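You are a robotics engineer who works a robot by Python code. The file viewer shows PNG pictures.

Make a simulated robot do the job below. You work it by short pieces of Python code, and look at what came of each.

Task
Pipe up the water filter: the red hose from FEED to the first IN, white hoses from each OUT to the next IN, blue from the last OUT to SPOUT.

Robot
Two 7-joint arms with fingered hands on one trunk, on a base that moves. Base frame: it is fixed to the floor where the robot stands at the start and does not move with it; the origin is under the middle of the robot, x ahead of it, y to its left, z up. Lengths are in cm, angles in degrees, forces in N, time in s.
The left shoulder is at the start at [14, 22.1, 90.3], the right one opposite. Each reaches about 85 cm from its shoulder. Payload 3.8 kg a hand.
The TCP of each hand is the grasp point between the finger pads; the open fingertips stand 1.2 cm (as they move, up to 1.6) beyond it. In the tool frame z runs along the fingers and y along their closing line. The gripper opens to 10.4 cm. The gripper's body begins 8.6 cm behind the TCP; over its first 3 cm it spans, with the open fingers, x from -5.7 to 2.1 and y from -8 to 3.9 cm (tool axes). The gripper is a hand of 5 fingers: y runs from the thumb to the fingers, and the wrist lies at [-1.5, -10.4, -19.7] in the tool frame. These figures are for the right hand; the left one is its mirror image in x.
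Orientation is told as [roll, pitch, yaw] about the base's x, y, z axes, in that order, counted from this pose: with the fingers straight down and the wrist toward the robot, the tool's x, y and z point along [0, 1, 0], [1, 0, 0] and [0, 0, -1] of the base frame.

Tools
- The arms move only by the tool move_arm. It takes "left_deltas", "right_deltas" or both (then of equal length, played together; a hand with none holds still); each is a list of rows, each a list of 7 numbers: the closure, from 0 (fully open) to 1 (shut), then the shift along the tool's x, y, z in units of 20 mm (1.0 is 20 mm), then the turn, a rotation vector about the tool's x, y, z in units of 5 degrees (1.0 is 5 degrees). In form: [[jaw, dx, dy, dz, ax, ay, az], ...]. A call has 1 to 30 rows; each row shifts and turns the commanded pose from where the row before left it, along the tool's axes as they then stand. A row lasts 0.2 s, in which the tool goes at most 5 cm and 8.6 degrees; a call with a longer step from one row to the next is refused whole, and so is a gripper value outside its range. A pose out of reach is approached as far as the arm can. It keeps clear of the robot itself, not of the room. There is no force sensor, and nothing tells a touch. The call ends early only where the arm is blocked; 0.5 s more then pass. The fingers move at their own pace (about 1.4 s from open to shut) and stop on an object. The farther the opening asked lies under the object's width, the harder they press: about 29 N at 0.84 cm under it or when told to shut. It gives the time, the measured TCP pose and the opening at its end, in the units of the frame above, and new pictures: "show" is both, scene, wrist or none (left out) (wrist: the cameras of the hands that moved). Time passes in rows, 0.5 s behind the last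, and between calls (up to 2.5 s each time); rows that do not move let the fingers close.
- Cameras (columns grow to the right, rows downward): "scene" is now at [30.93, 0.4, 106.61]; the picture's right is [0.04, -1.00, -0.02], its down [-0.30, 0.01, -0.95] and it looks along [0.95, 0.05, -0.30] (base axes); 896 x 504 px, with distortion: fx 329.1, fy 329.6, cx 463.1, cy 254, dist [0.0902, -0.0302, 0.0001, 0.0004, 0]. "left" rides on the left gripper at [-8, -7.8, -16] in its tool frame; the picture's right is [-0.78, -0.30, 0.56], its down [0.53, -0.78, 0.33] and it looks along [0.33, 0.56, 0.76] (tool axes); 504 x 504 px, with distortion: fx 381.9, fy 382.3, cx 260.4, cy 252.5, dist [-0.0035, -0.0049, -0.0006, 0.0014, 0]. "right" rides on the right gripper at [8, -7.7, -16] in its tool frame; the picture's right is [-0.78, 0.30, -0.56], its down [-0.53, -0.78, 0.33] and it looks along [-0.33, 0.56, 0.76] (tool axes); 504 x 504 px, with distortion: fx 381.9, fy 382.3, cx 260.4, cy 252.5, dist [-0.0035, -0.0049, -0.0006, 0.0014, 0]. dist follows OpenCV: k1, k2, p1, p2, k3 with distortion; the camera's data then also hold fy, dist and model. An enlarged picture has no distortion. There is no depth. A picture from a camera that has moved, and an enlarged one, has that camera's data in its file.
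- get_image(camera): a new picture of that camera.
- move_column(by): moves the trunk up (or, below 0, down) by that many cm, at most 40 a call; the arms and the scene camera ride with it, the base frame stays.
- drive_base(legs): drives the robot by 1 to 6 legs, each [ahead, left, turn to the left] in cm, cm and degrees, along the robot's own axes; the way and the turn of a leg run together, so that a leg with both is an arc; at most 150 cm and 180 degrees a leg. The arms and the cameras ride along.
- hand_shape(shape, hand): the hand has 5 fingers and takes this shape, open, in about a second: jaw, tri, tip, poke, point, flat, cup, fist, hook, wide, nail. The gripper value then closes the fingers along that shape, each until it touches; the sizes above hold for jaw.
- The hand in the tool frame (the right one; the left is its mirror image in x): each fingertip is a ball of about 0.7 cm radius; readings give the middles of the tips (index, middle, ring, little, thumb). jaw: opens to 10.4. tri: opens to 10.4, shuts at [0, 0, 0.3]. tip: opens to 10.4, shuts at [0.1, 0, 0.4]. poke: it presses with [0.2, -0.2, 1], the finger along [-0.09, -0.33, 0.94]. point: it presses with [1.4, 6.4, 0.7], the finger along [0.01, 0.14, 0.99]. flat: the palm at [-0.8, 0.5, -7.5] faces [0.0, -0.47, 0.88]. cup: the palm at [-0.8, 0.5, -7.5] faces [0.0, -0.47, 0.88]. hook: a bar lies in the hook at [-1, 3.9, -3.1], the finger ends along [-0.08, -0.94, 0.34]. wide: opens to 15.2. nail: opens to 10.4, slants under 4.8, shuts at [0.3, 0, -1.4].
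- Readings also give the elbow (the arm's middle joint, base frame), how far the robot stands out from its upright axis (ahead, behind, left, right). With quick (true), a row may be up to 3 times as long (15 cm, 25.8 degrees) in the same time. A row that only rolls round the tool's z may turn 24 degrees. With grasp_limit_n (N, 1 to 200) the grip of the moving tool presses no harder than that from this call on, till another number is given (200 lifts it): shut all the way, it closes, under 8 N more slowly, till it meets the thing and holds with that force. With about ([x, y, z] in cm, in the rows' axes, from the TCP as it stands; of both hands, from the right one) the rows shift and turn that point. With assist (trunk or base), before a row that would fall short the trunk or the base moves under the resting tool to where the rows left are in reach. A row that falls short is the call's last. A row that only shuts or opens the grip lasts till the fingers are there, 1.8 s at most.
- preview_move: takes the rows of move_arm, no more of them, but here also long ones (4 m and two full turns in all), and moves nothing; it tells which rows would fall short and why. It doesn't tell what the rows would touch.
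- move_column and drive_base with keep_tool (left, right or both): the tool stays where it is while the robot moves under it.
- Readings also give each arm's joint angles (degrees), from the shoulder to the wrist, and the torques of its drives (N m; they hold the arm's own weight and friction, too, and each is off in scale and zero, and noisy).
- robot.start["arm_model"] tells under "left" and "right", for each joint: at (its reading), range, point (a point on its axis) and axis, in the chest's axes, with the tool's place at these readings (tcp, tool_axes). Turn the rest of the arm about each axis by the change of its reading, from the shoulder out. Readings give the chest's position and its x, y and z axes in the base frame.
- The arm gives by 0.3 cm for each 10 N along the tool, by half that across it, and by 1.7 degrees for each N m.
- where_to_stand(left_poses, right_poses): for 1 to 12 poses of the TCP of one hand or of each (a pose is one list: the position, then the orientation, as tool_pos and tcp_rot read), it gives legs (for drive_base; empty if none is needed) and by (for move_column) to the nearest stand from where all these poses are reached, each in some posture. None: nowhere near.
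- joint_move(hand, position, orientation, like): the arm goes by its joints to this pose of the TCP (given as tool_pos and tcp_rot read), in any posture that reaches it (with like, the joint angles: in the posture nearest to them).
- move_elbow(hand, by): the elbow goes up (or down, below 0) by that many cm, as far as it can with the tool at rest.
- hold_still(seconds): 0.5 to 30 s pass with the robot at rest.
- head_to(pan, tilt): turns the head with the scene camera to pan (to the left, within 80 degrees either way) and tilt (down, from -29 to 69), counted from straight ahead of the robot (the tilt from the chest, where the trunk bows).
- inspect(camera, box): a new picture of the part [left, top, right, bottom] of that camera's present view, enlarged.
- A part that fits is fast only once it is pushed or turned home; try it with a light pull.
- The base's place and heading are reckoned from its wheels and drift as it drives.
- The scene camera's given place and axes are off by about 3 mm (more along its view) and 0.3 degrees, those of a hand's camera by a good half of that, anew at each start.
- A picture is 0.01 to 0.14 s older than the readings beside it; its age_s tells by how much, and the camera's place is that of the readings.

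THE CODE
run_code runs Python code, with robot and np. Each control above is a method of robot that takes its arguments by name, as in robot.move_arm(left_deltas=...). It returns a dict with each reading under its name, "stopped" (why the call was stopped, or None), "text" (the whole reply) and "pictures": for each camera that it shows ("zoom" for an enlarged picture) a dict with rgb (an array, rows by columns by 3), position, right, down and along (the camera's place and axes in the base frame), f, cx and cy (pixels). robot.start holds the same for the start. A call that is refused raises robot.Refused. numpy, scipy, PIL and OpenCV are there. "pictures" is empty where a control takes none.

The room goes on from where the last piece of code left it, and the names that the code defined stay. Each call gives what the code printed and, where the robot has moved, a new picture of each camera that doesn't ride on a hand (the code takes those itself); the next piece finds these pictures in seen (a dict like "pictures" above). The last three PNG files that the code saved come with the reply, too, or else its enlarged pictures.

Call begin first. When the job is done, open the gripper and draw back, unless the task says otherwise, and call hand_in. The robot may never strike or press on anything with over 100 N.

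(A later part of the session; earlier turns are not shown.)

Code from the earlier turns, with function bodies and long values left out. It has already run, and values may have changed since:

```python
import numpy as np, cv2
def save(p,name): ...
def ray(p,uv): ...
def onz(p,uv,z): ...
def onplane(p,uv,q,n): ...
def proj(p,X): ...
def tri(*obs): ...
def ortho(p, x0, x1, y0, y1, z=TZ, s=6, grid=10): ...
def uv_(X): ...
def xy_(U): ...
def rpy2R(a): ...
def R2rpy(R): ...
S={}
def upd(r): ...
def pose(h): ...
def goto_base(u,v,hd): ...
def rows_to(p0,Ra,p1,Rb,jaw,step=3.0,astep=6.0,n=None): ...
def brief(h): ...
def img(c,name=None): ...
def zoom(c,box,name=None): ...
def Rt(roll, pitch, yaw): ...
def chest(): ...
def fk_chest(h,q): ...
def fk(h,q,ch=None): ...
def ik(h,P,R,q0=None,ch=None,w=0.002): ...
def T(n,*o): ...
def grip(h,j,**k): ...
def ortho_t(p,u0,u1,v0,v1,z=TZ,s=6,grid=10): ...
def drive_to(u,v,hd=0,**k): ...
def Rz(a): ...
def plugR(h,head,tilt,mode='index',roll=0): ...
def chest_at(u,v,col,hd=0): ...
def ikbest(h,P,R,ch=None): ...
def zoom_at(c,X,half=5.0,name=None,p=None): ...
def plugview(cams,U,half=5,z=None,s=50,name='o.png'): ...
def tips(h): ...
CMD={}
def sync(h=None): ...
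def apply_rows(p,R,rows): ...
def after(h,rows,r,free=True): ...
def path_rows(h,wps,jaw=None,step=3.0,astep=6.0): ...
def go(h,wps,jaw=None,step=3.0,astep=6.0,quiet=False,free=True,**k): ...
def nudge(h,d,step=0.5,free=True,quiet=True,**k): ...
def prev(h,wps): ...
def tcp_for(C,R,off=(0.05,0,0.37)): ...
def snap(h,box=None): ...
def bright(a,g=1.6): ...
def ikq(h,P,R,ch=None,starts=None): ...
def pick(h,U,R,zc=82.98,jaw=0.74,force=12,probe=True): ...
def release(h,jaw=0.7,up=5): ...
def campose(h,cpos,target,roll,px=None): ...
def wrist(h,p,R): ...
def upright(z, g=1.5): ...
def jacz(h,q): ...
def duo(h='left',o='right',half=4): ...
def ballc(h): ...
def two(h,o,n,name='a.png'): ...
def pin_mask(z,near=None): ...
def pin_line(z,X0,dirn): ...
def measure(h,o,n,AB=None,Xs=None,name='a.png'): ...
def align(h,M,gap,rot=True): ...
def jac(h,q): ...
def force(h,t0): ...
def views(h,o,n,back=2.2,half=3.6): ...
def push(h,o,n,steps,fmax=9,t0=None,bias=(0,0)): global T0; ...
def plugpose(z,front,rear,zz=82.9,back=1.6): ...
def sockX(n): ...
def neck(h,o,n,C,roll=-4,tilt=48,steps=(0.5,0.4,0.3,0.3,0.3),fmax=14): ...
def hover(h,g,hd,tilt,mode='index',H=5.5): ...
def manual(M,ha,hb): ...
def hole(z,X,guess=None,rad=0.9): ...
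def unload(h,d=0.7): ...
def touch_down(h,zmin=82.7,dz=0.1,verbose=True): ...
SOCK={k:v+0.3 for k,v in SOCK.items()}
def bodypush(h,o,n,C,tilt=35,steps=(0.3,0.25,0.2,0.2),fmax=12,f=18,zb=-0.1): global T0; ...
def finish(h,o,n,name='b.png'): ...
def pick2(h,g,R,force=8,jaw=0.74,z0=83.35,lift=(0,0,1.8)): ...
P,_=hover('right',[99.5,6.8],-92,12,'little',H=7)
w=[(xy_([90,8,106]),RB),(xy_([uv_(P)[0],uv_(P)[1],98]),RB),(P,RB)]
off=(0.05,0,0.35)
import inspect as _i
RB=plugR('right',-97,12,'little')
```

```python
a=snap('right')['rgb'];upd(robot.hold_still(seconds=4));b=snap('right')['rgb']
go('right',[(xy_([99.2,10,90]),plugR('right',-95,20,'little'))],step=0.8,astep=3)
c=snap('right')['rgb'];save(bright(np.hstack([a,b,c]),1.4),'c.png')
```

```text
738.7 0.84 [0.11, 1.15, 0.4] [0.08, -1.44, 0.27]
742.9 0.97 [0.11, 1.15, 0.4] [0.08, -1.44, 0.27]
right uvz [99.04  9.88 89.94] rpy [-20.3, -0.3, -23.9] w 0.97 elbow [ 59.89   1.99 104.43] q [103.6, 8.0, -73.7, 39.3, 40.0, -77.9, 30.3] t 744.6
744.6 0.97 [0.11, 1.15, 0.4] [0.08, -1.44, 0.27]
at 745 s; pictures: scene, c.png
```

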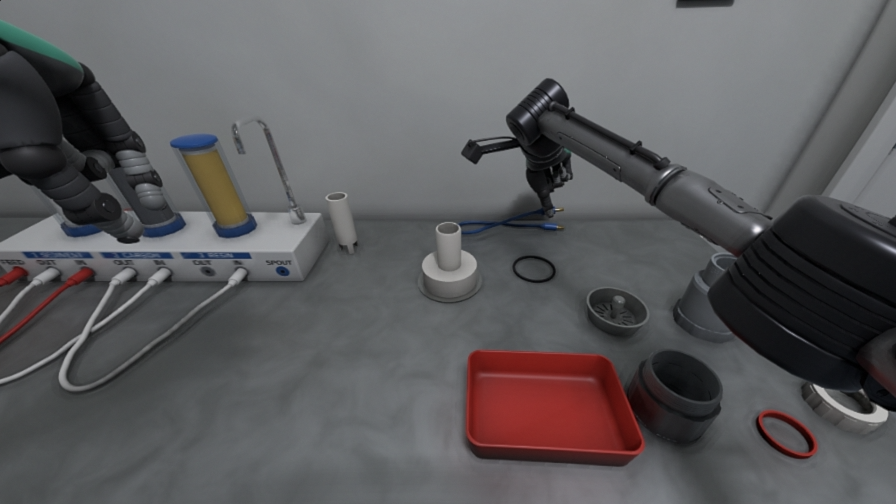

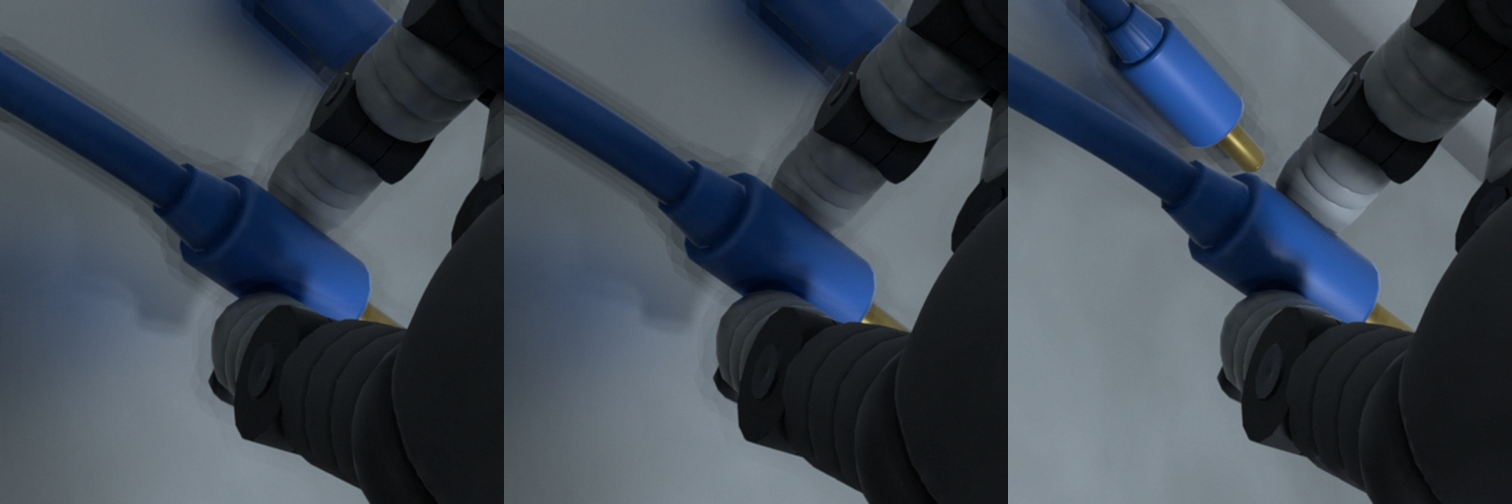

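```python
w=[(xy_([99.3,13,102]),plugR('right',-85,40,'little')),(xy_([99.5,14,114]),plugR('right',-68,60,'little'))]
print(prev('right',w))
go('right',w,step=1.2,astep=3)
c=snap('right')['rgb'];save(bright(np.hstack([c,img('right')['rgb']]),1.4),'c.png')
```

```text
right hand would fall short: row 2 (row 2: the arm is stretched; short by 1.1 cm and 2.0 degrees; another posture of the arm reaches the last pose; with assist the robot looks for a place from which the rows are in reach)
resync right [ -0.23  -1.39 -13.  ] [ 21.42  -2.75 -17.69]
right uvz [ 99.27  12.61 101.  ] rpy [-38.5, -0.5, -15.0] w 0.84 elbow [ 57.87  11.36 110.43] q [115.4, -11.0, -74.1, 13.8, 34.0, -76.8, 8.8] t 747.4
747.4 0.84 [0.13, 0.93, 0.41] [0.08, -1.44, 0.27]
at 748 s; pictures: scene, c.png
```

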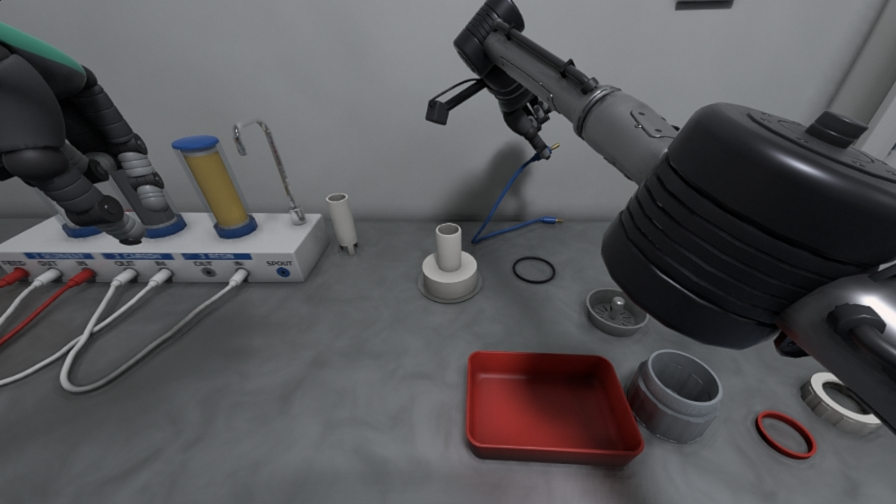

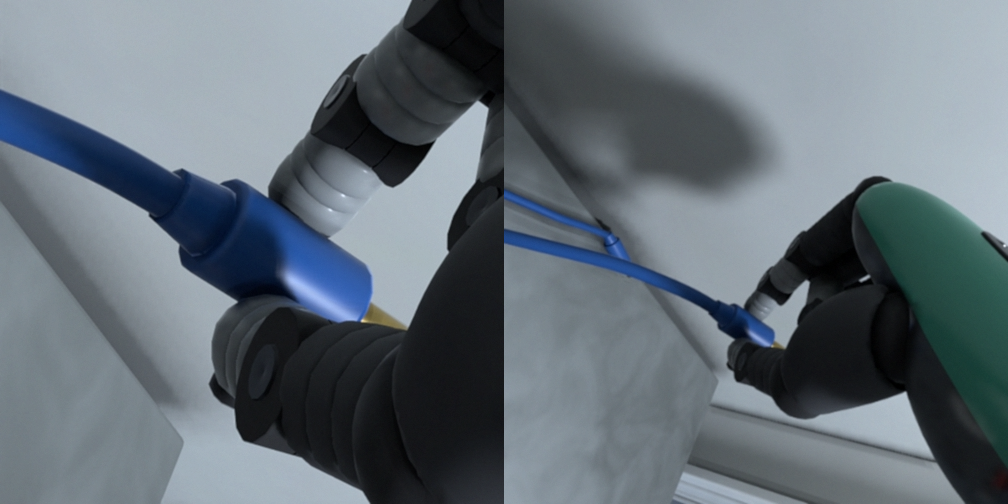

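```python
w=[(xy_([97.5,11,106]),plugR('right',-72,48,'little')),(xy_([98,10,116]),plugR('right',-55,62,'little')),(xy_([98.5,10,124]),plugR('right',-45,72,'little'))]
t=prev('right',w);print(t)
if t.startswith('every'):
    go('right',w,step=1.2,astep=3)
c=snap('right')['rgb'];save(bright(np.hstack([c,img('right')['rgb']]),1.4),'c.png')
```

```text
every row is in reach
right uvz [ 98.38  10.2  123.98] rpy [-71.6, 0.2, 26.3] w 0.97 elbow [ 56.42  -3.86 116.12] q [128.0, 19.4, -77.3, 61.1, 42.3, -67.2, -27.7] t 755.4
755.4 0.97 [0.14, 1.06, 0.42] [0.08, -1.44, 0.27]
at 756 s; pictures: scene, c.png
```

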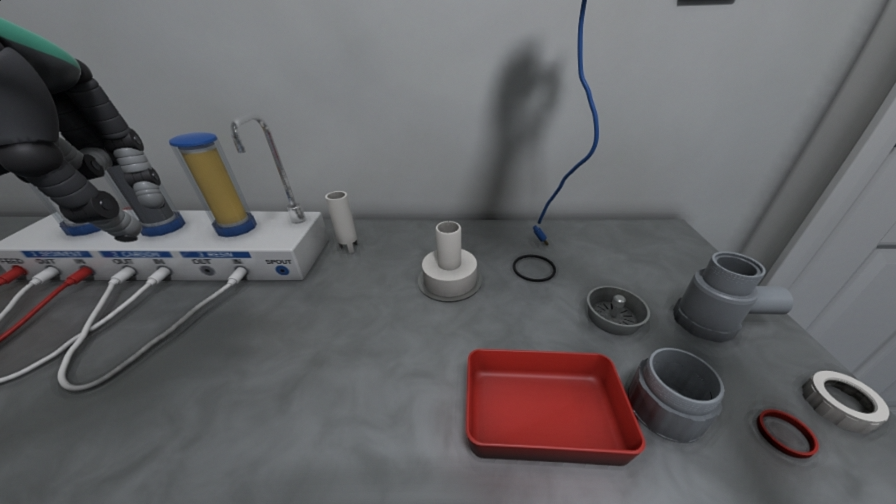

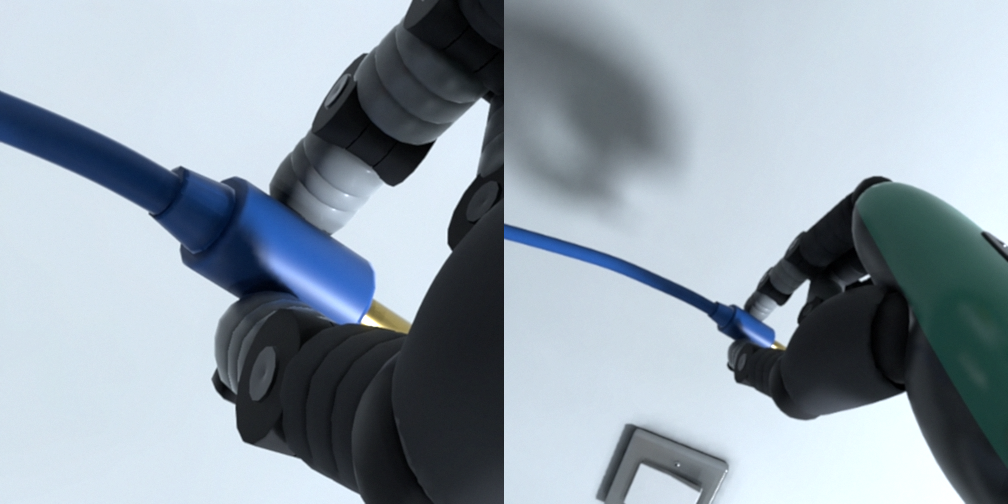

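```python
w=[(xy_([98,11,131]),plugR('right',-35,78,'little')),(xy_([96,13,139]),plugR('right',-25,82,'little'))]
t=prev('right',w);print(t)
if t.startswith('every'):
    go('right',w,step=1.0,astep=3)
upd(robot.hold_still(seconds=1.5))
c=snap('right')['rgb'];save(bright(np.hstack([c,img('right')['rgb']]),1.4),'c.png')
```

```text
every row is in reach
right uvz [ 95.96  13.09 138.92] rpy [-81.9, -0.2, 46.1] w 0.94 elbow [ 54.33  -2.01 120.72] q [137.9, 15.7, -68.8, 47.8, 60.5, -55.5, -58.8] t 762.4
764.0 0.89 [0.13, 1.07, 0.46] [0.03, -1.37, 0.33]
at 764 s; pictures: scene, c.png
```

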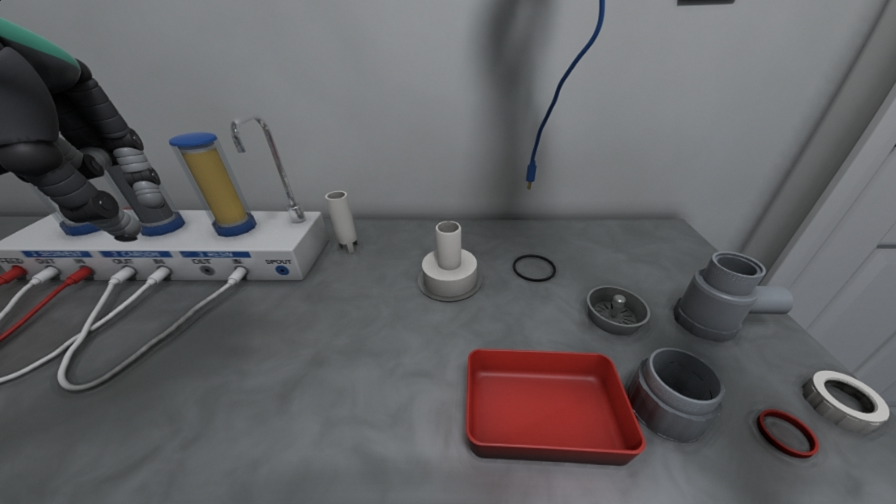

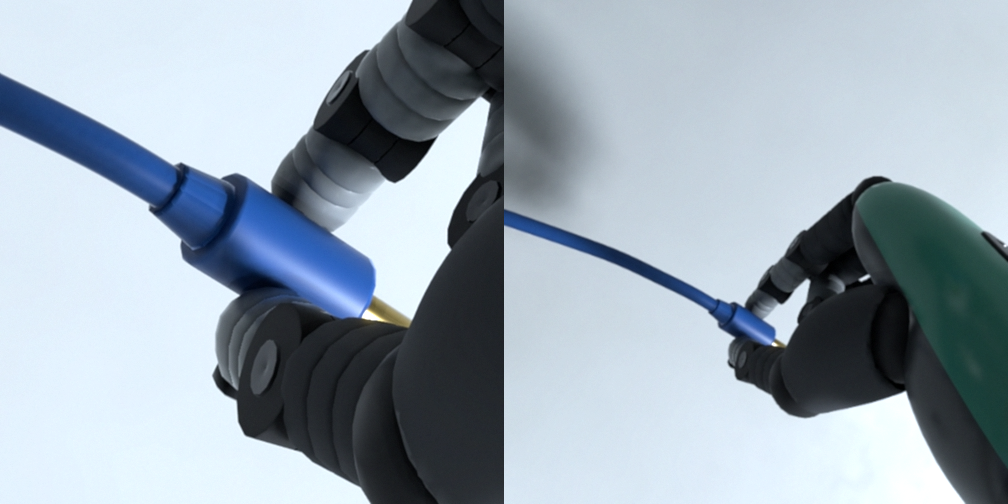

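```python
w=[(xy_([77,19,138]),plugR('right',-15,82,'little'))]
t=prev('right',w);print(t)
go('right',w,step=1.2,astep=3)
s1=img('scene')
drive_to(20,47);sync()
upd(robot.hold_still(seconds=1.0))
s2=img('scene')
c=snap('right')['rgb'];save(bright(np.hstack([c,img('right')['rgb']]),1.4),'c.png');save(s1['rgb'],'a.png');brief('right')
```

```text
every row is in reach
right uvz [ 77.02  19.06 138.14] rpy [-81.8, 0.3, 55.8] w 1.02 elbow [ 51.35 -10.23 120.64] q [139.9, 32.3, -62.4, 93.4, 64.3, -73.5, -38.6] t 769.0
base [20.15 46.85] 1.1999999999999993 [57.2, 35.9, 55.4, 43.1]
772.6 1.03 [0.13, 1.07, 0.46] [-0.05, -1.56, 0.32]
right uvz [ 75.7   40.87 138.08] rpy [-81.8, 0.2, 55.8] w 1.03 elbow [ 49.63  11.52 120.51] q [139.8, 32.2, -62.4, 93.4, 64.3, -73.5, -38.6] t 772.6
at 773 s; pictures: scene, c.png, a.png
```

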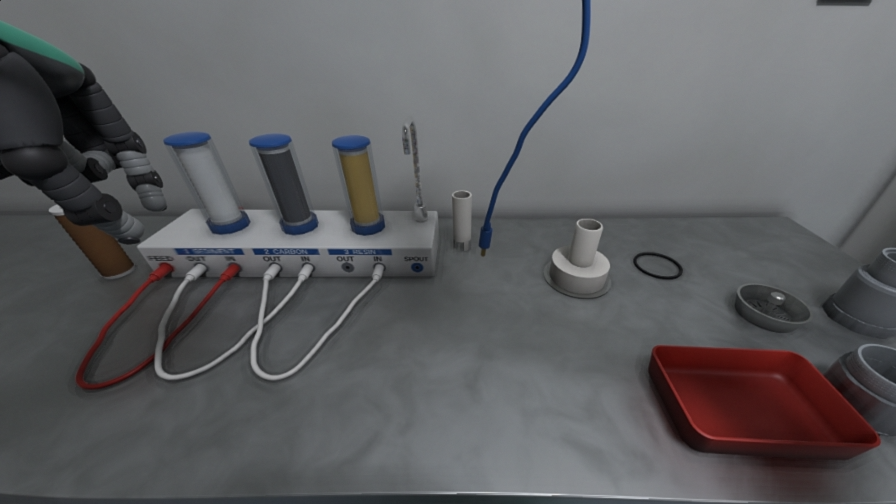

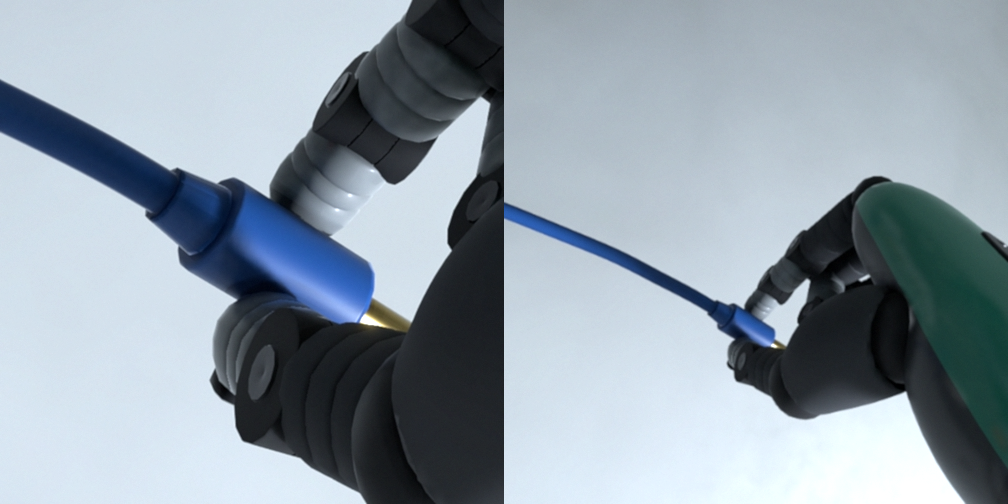

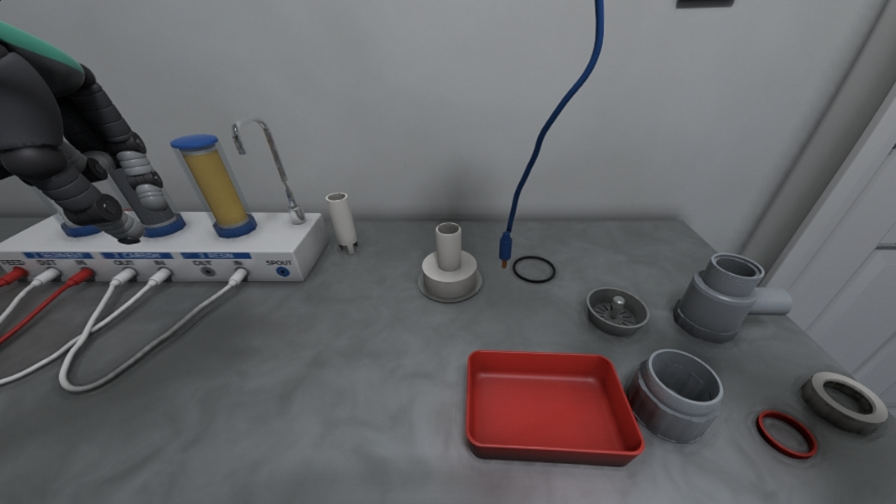

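```python
w=[(xy_([79,48,130]),plugR('right',-10,82,'little')),(xy_([78,48,126]),plugR('right',-10,82,'little')),(xy_([72,48,122]),plugR('right',-10,75,'little'))]
w2=[(xy_([67,46,114]),plugR('right',-10,62,'little')),(xy_([66,43,104]),plugR('right',-10,45,'little')),(xy_([71,41,94]),plugR('right',-5,28,'little')),(xy_([77,41,85]),plugR('right',0,12,'little'))]
print(prev('right',w+w2))
go('right',w[:2],step=1.2,astep=3);s1=zoom('scene',[330,150,690,352])
go('right',w[2:],step=1.0,astep=3);s2=zoom('scene',[330,150,690,352])
save(np.vstack([s1['rgb'],s2['rgb']]),'a.png');c=snap('right')['rgb'];save(bright(c,1.4),'c.png')
```

```text
every row is in reach
right uvz [ 78.03  47.73 125.95] rpy [-82.0, -0.1, 61.0] w 1.03 elbow [ 53.16  11.79 115.64] q [127.6, 32.2, -68.6, 107.4, 50.2, -65.3, -25.1] t 779.1
right uvz [ 71.99  47.94 121.95] rpy [-74.9, -0.1, 60.8] w 1.03 elbow [ 52.03  10.33 115.88] q [129.0, 34.5, -67.6, 118.1, 55.8, -73.5, -15.8] t 781.4
781.4 1.03 [0.13, 1.07, 0.46] [-0.05, -1.56, 0.32]
at 782 s; pictures: scene, a.png, c.png
```

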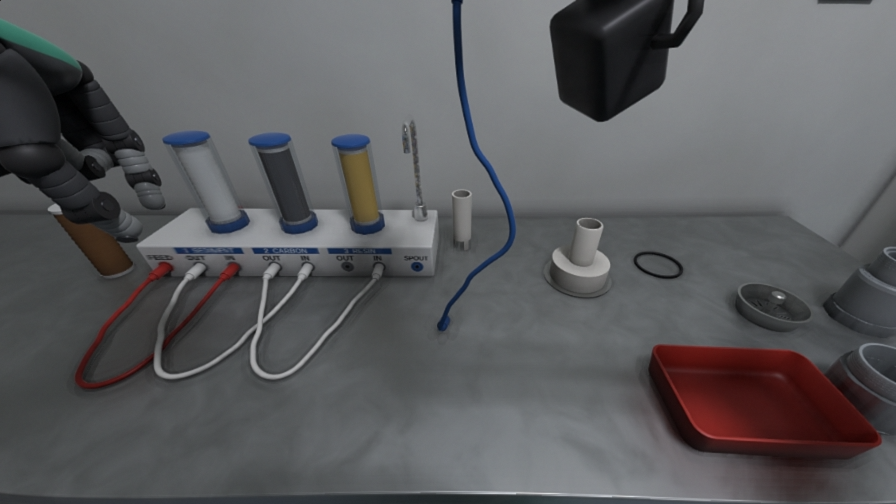

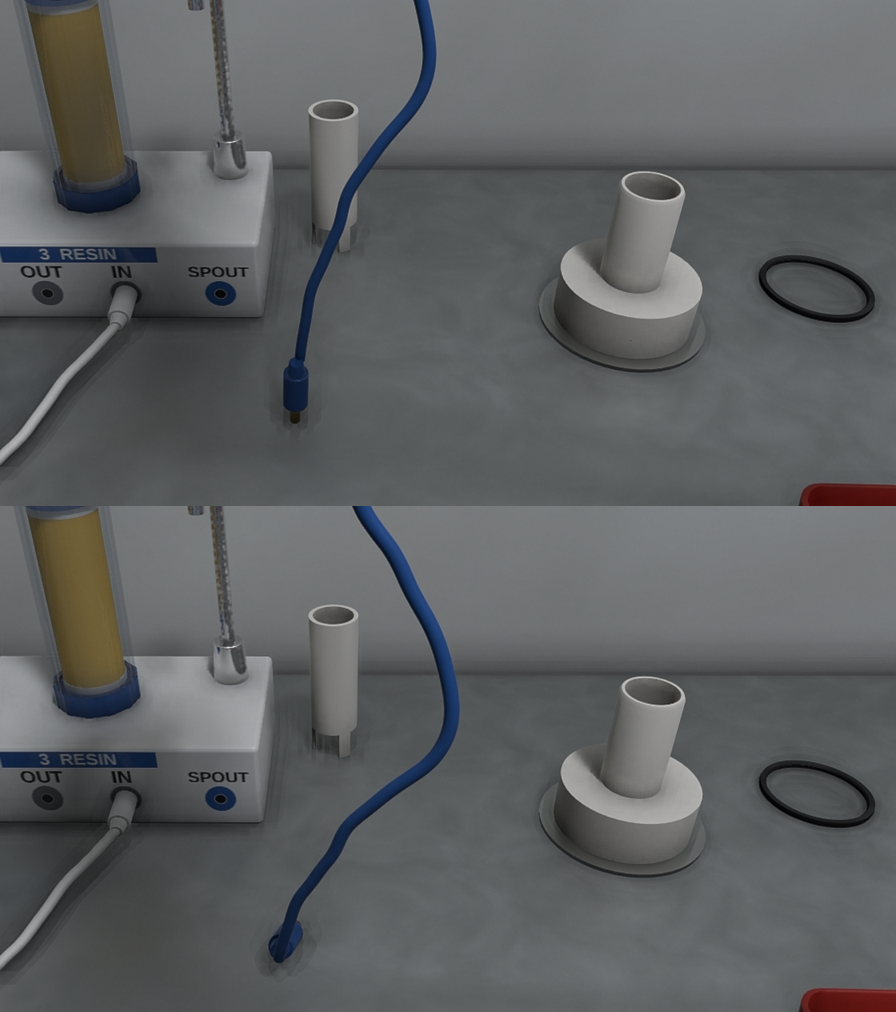

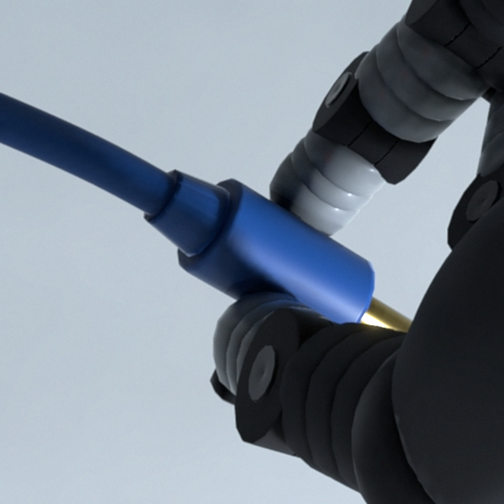

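```python
s=img('scene');print(uv_(onz(s,[444,323],82.9)))
cp,R=campose('left',xy_([62,92,108]),xy_([70,49,92]),120,(330,200))
print(uv_(cp),ikbest('left',cp,R))
l=img('left','b.png')
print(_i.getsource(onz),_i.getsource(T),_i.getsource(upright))
brief('left')
```

```text
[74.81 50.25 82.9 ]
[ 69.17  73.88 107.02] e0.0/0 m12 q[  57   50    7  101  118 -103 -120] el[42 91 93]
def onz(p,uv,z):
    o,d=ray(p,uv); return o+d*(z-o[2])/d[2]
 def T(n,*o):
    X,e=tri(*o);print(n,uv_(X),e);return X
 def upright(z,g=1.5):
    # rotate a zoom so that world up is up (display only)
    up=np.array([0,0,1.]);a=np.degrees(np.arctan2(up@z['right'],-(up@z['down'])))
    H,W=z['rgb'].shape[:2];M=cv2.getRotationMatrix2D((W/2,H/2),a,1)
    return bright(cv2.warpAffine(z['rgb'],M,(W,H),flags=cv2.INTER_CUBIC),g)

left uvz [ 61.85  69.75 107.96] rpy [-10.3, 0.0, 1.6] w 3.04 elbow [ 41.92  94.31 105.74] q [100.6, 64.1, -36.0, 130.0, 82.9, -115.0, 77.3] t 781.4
at 785 s; pictures: b.png
```

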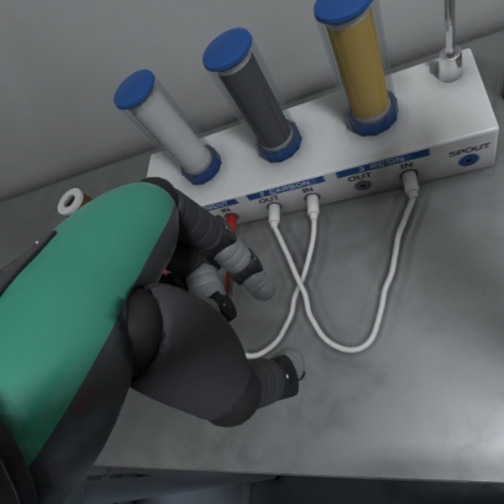

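```python
w=[(xy_([64,47,117]),plugR('right',-10,66,'little')),(xy_([62,44,109]),plugR('right',-10,52,'little'))]
t=prev('right',w);print(t)
go('right',w[:1],step=1.0,astep=3);s1=zoom('scene',[300,200,750,453])
go('right',w[1:],step=1.0,astep=3);s2=zoom('scene',[300,200,750,453])
save(np.vstack([s1['rgb'],s2['rgb']]),'a.png');c=snap('right')['rgb'];save(bright(np.hstack([c,img('right')['rgb']]),1.4),'c.png')
```

```text
right hand would fall short: row 1, 2 (row 1: the arm would meet the robot's body; short by 1.0 cm and 1.0 degrees; the last pose is in reach with the trunk moved by -5.0 cm; with assist the robot looks for a place from which the rows are in reach)
resync right [0.88 0.18 0.7 ] [-0.71 -0.87  0.1 ]
right uvz [ 64.88  47.18 117.7 ] rpy [-67.1, 0.2, 61.1] w 1.03 elbow [ 51.48   9.41 115.6 ] q [128.5, 37.0, -63.0, 129.7, 63.9, -81.9, -6.2] t 790.4
resync right [2.85 3.09 8.57] [ -6.84 -12.78   0.07]
right uvz [ 64.85  47.09 117.57] rpy [-66.5, -0.2, 61.1] w 1.03 elbow [ 51.61   9.38 115.47] q [128.2, 37.3, -62.8, 129.9, 64.1, -81.8, -5.8] t 791.4
791.4 1.03 [0.13, 1.07, 0.46] [-0.05, -1.56, 0.32]
at 792 s; pictures: scene, a.png, c.png
```

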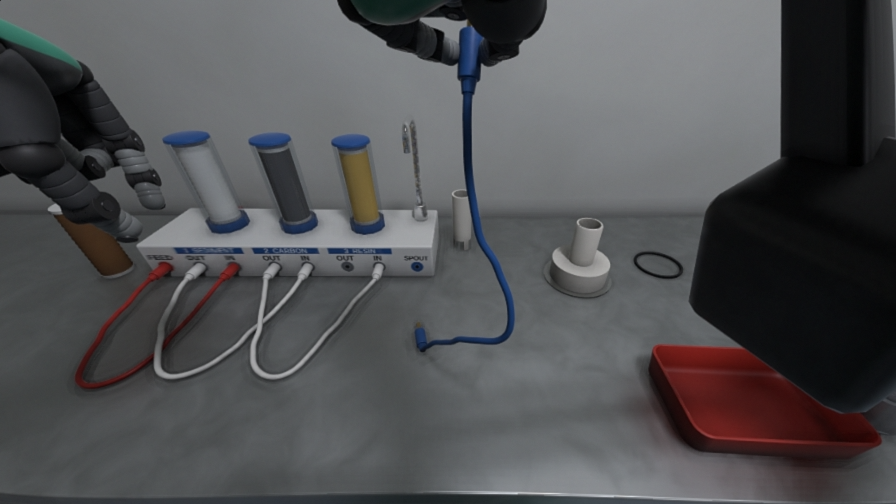

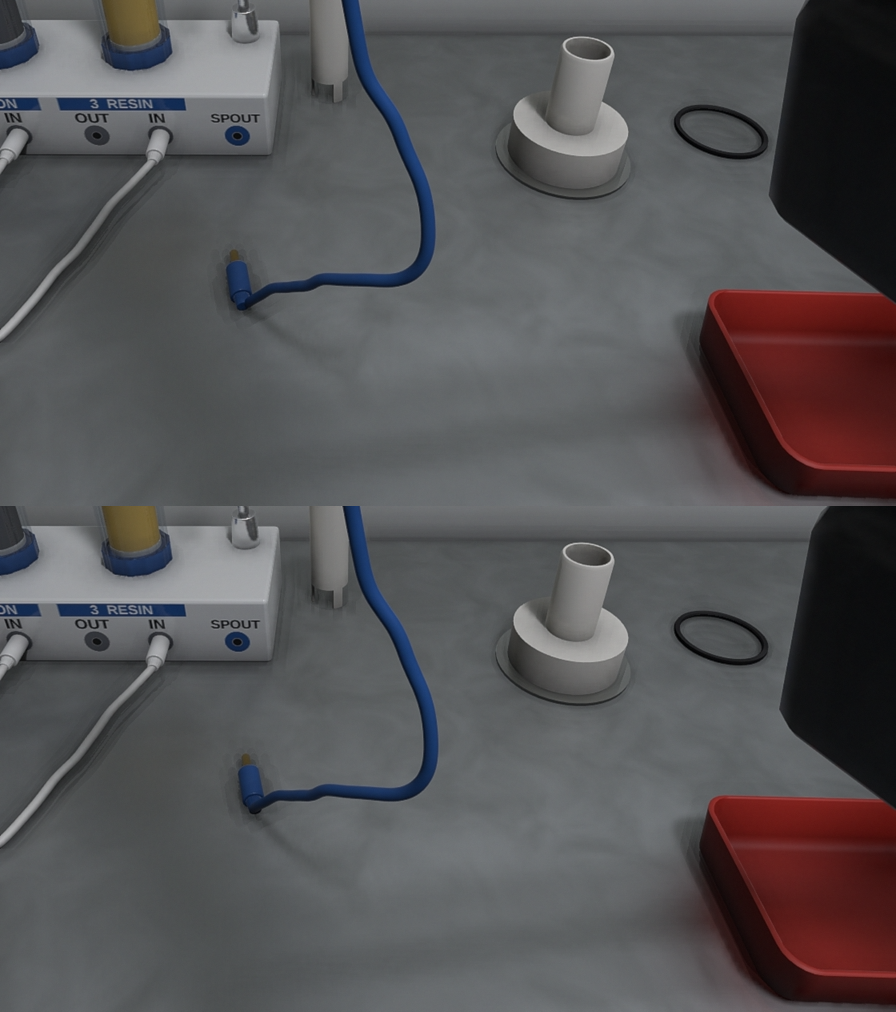

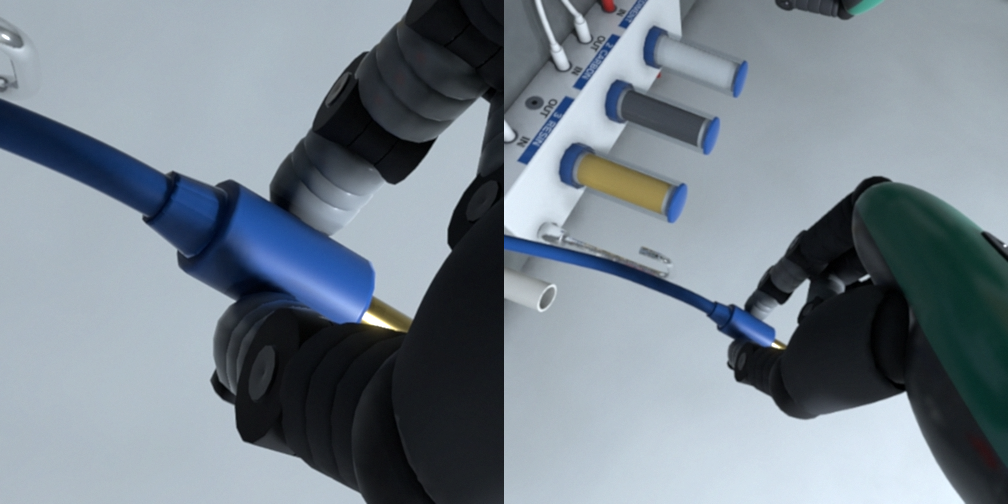

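```python
w=[(xy_([68,44,110]),plugR('right',-10,50,'little')),(xy_([70,42,101]),plugR('right',-8,35,'little')),(xy_([74,41,92]),plugR('right',-5,22,'little')),(xy_([78,41,85]),plugR('right',-5,12,'little'))]
t=prev('right',w);print(t)
if t.startswith('every'):
    go('right',w[:1],step=1.0,astep=3);s1=zoom('scene',[250,230,736,504])
    go('right',w[1:2],step=1.0,astep=3);s2=zoom('scene',[250,230,736,504])
    save(np.vstack([s1['rgb'],s2['rgb']]),'a.png');c=snap('right')['rgb'];save(bright(np.hstack([c,img('right')['rgb']]),1.4),'c.png')
```

```text
every row is in reach
right uvz [ 68.01  43.8  109.81] rpy [-50.0, 0.3, 61.1] w 1.03 elbow [ 51.24   5.78 110.67] q [117.0, 45.3, -62.5, 128.6, 72.2, -76.2, -9.4] t 794.7
right uvz [ 69.94  42.07 100.96] rpy [-35.4, 0.0, 63.0] w 1.03 elbow [ 49.74   3.58 105.89] q [106.0, 51.6, -65.3, 126.0, 78.7, -68.1, -15.2] t 797.5
797.5 1.03 [0.13, 1.07, 0.46] [-0.05, -1.56, 0.32]
at 799 s; pictures: scene, a.png, c.png
```

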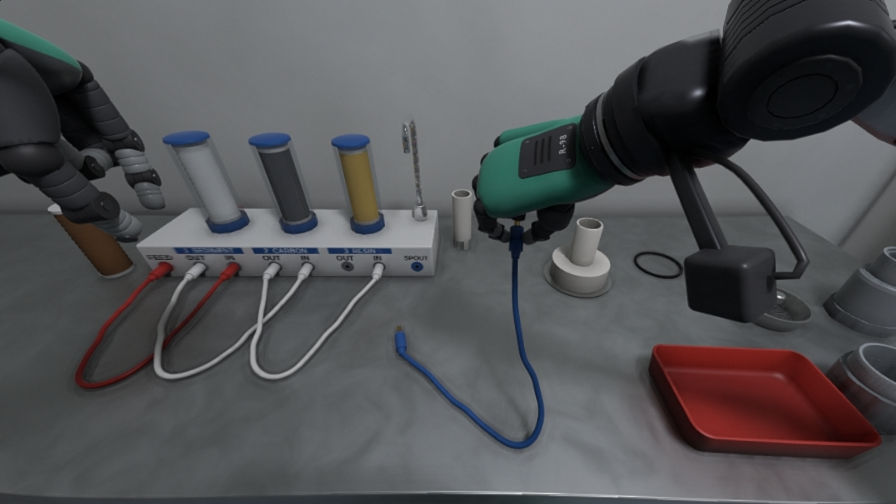

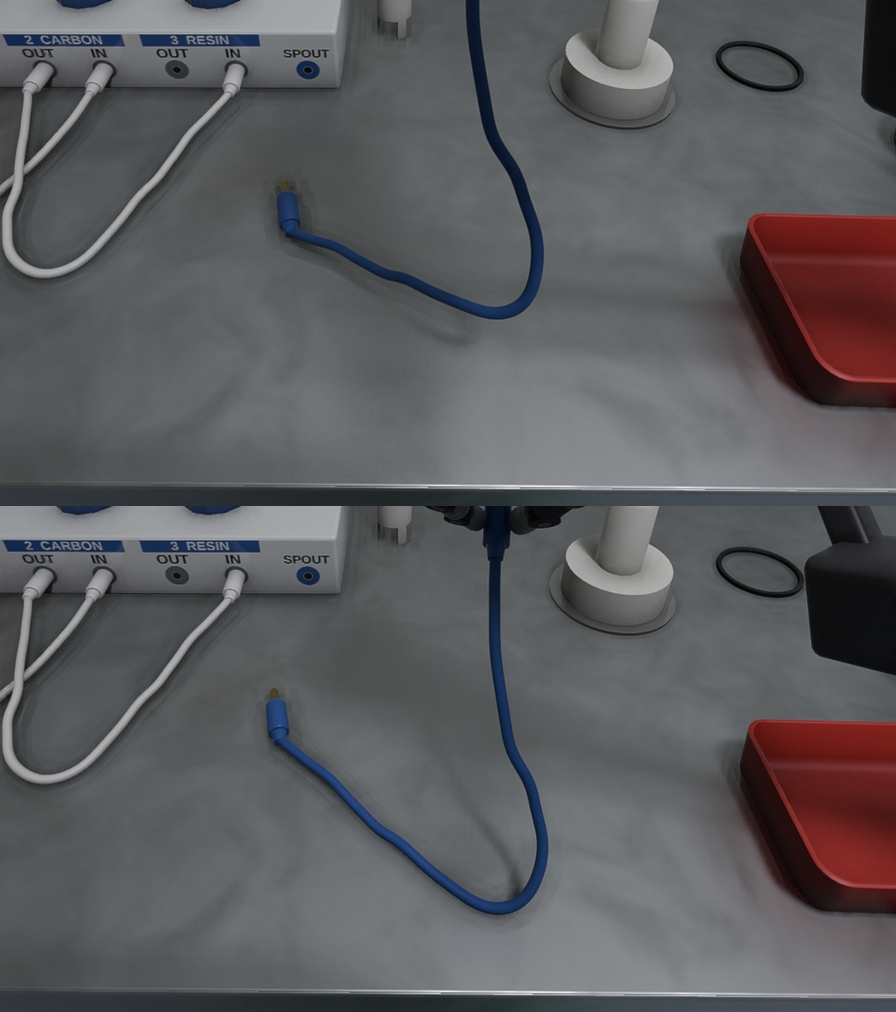

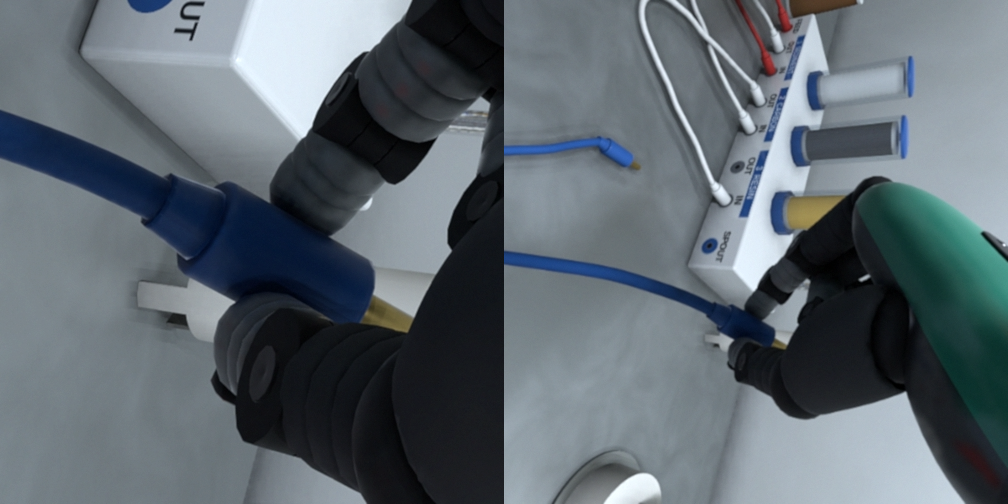

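```python
RB=plugR('right',0,12,'little')
w=[(xy_([75,44,92]),plugR('right',-3,22,'little')),(xy_([79,47,85]),RB),(xy_([79,47,83.9]),RB)]
t=prev('right',w);print(t)
go('right',w,step=0.9,astep=3)
print(touch_down('right',zmin=83.3,dz=0.12))
a=snap('right')['rgb']
grip('right',0.72);b=snap('right')['rgb']
nudge('right',[0,0,6],step=1.0)
save(bright(np.hstack([a,b,img('right')['rgb']]),1.4),'c.png')
```

```text
every row is in reach
right uvz [79.23 47.01 83.85] rpy [-12.3, -0.2, 70.7] w 0.71 elbow [54.49 11.93 99.1 ] q [91.2, 31.9, -73.3, 87.3, 91.8, -62.0, -42.5] t 806.4
83.77 83.77 [14.67 -0.29 10.21  2.    0.31  1.22  0.09] fz 0.2
83.65 83.61 [14.56 -0.34  9.86  2.02  0.34  1.05  0.08] fz 0.9
83.53 83.51 [14.35  0.52  9.76  2.11  0.35  1.01  0.1 ] fz 0.9
83.41 83.35 [13.8   0.78  9.12  2.3   0.29  0.78  0.13] fz 2.1
True
808.7 0.71 [0.12, 1.04, 0.47] [0.05, -1.52, 0.29]
810.4 2.71 [0.0, 2.21, 0.36] [-0.02, -2.15, 0.3]
at 812 s; pictures: scene, c.png
```

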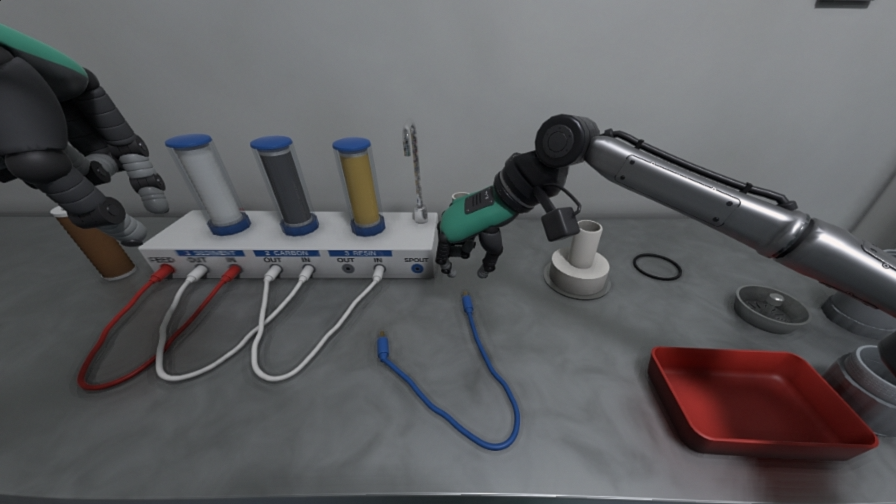

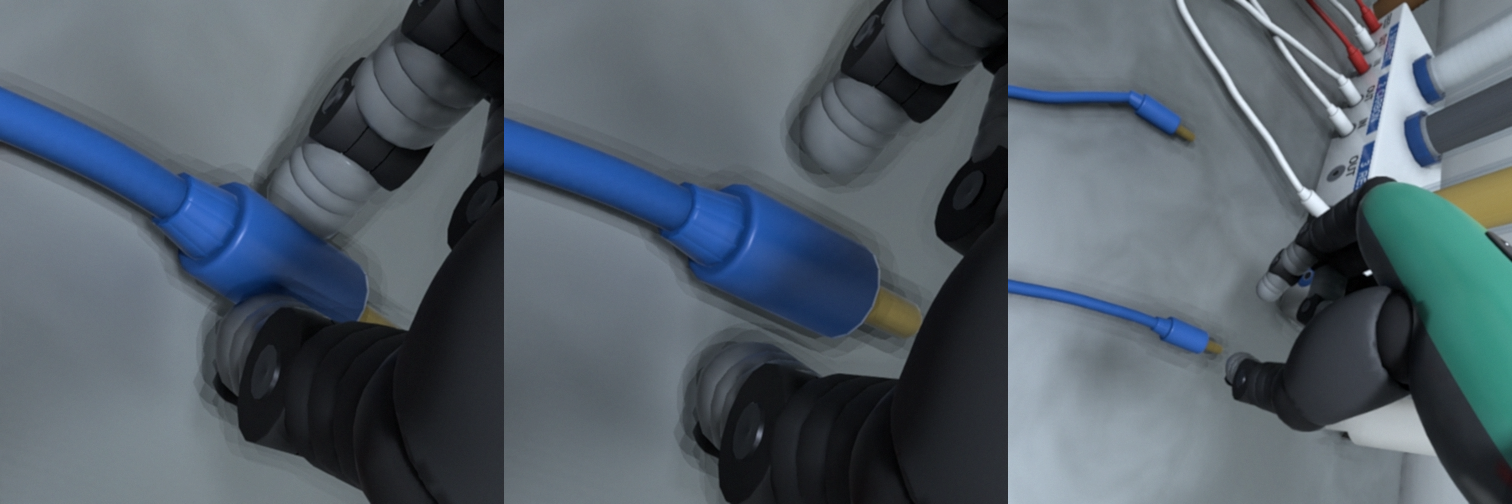

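```python
p,R=CMD['right']
go('right',[(p+xy_([-3,-2,14]),R),(xy_([66,26,108]),plugR('right',-70,10,'little'))],step=3,astep=8)
for bv in (36,40,44):
    ch=chest_at(20,bv,15)
    for P,hd,tl in [([71.5,58,83.2],-8,35),([83.7,67.5,84.5],0,36),([79.5,47,83.2],5,35),([83.7,55.5,84.5],0,38)]:
        q,e,a,m=ikq('left',xy_(P),plugR('left',hd,tl),ch);print(bv,P,np.round(q),round(e,1),round(a,1),round(m))
```

```text
right uvz [ 66.08  25.9  107.96] rpy [-10.0, 0.0, 0.8] w 2.71 elbow [ 42.84  -0.58 110.05] q [121.3, 65.2, -63.3, 122.4, 88.0, -97.6, 34.2] t 815.3
36 [71.5, 58, 83.2] [  75.   53.  -81.  126.   24. -109.  158.] 0.0 0.0 6
36 [83.7, 67.5, 84.5] [ 80.  51. -78.  99.  27. -95. 148.] 0.0 0.0 20
36 [79.5, 47, 83.2] [  89.   20.  -91.   90.   37. -114.  171.] 0.0 0.0 1
36 [83.7, 55.5, 84.5] [  81.   34.  -79.   95.   23. -106.  155.] 0.0 0.0 9
40 [71.5, 58, 83.2] [  75.   45.  -81.  123.   23. -114.  160.] 0.0 0.0 1
40 [83.7, 67.5, 84.5] [ 81.  45. -78.  98.  26. -99. 150.] 0.0 0.0 16
40 [79.5, 47, 83.2] [  89.   13.  -91.   84.   38. -114.  171.] 0.4 0.7 1
40 [83.7, 55.5, 84.5] [  81.   27.  -80.   91.   23. -108.  157.] 0.0 0.0 7
44 [71.5, 58, 83.2] [  87.   37.  -93.  119.   32. -114.  170.] 0.0 0.0 1
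44 [83.7, 67.5, 84.5] [  81.   39.  -79.   96.   25. -103.  152.] 0.0 0.0 12
44 [79.5, 47, 83.2] [  89.    5.  -91.   76.   38. -114.  171.] 0.6 0.8 1
44 [83.7, 55.5, 84.5] [  82.   20.  -80.   86.   22. -110.  158.] 0.0 0.0 5
at 815 s; pictures: scene
```

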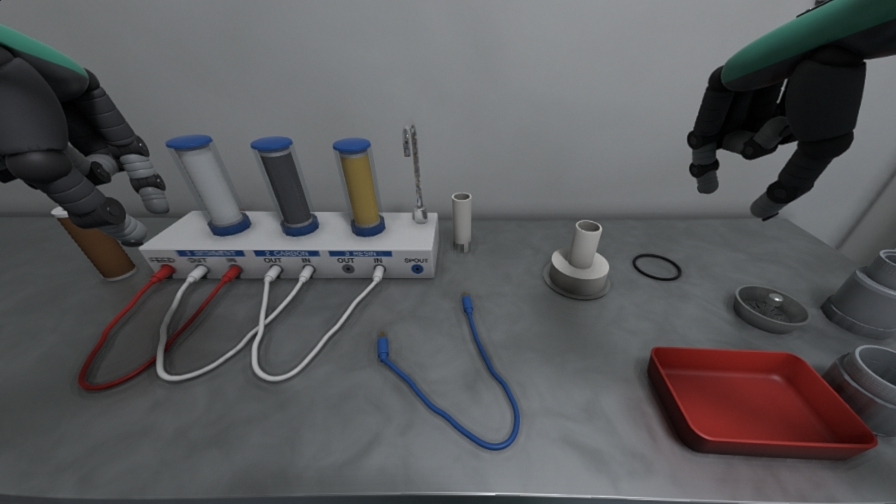

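```python
upd(robot.move_column(by=4));sync()
drive_to(19,35);sync()
print(uv_(S['chest position']))
z=zoom('scene',[230,240,500,392],'a.png')
s=img('scene')
save(ortho_t(zoom('scene',[200,250,560,453]),56,88,38,76,z=82.9,s=22,grid=2),'b.png')
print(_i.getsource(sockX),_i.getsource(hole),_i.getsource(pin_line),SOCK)
```

```text
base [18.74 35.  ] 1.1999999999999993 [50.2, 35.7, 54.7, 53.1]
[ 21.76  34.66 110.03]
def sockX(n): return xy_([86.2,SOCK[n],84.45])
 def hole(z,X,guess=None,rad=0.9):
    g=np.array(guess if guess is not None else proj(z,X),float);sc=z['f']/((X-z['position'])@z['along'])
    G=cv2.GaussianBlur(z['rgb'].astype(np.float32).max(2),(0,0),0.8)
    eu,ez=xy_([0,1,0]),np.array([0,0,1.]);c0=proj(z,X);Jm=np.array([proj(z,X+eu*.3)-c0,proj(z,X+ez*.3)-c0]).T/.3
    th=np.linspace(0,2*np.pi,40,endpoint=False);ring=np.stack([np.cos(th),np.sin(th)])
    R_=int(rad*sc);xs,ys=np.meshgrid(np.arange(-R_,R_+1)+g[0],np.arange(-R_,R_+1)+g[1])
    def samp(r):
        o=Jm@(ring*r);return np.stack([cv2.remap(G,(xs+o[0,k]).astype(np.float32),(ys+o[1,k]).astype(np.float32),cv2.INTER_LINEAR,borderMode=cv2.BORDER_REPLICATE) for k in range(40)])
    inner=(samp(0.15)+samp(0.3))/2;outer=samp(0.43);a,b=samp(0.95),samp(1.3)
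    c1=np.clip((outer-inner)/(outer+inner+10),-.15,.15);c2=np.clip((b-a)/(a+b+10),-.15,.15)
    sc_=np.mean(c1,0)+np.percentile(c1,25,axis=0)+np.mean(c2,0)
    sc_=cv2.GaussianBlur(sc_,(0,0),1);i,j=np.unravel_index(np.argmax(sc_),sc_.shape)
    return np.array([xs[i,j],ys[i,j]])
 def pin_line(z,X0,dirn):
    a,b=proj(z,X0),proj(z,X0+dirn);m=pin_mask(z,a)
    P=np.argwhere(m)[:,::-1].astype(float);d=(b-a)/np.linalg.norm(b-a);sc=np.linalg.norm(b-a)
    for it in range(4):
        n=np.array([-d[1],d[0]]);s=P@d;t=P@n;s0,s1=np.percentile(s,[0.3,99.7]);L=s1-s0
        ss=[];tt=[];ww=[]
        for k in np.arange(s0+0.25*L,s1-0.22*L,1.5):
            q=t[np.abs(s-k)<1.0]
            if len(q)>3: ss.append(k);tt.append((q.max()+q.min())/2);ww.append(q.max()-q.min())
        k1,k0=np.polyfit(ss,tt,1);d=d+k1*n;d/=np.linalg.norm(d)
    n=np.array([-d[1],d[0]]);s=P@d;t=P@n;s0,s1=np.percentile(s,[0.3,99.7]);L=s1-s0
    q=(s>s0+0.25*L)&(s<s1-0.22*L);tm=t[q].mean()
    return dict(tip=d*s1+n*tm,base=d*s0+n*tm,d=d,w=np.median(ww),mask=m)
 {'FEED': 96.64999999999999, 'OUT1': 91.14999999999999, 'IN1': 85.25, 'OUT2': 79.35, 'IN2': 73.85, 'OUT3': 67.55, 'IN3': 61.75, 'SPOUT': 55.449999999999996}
at 818 s; pictures: scene, a.png, b.png
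```

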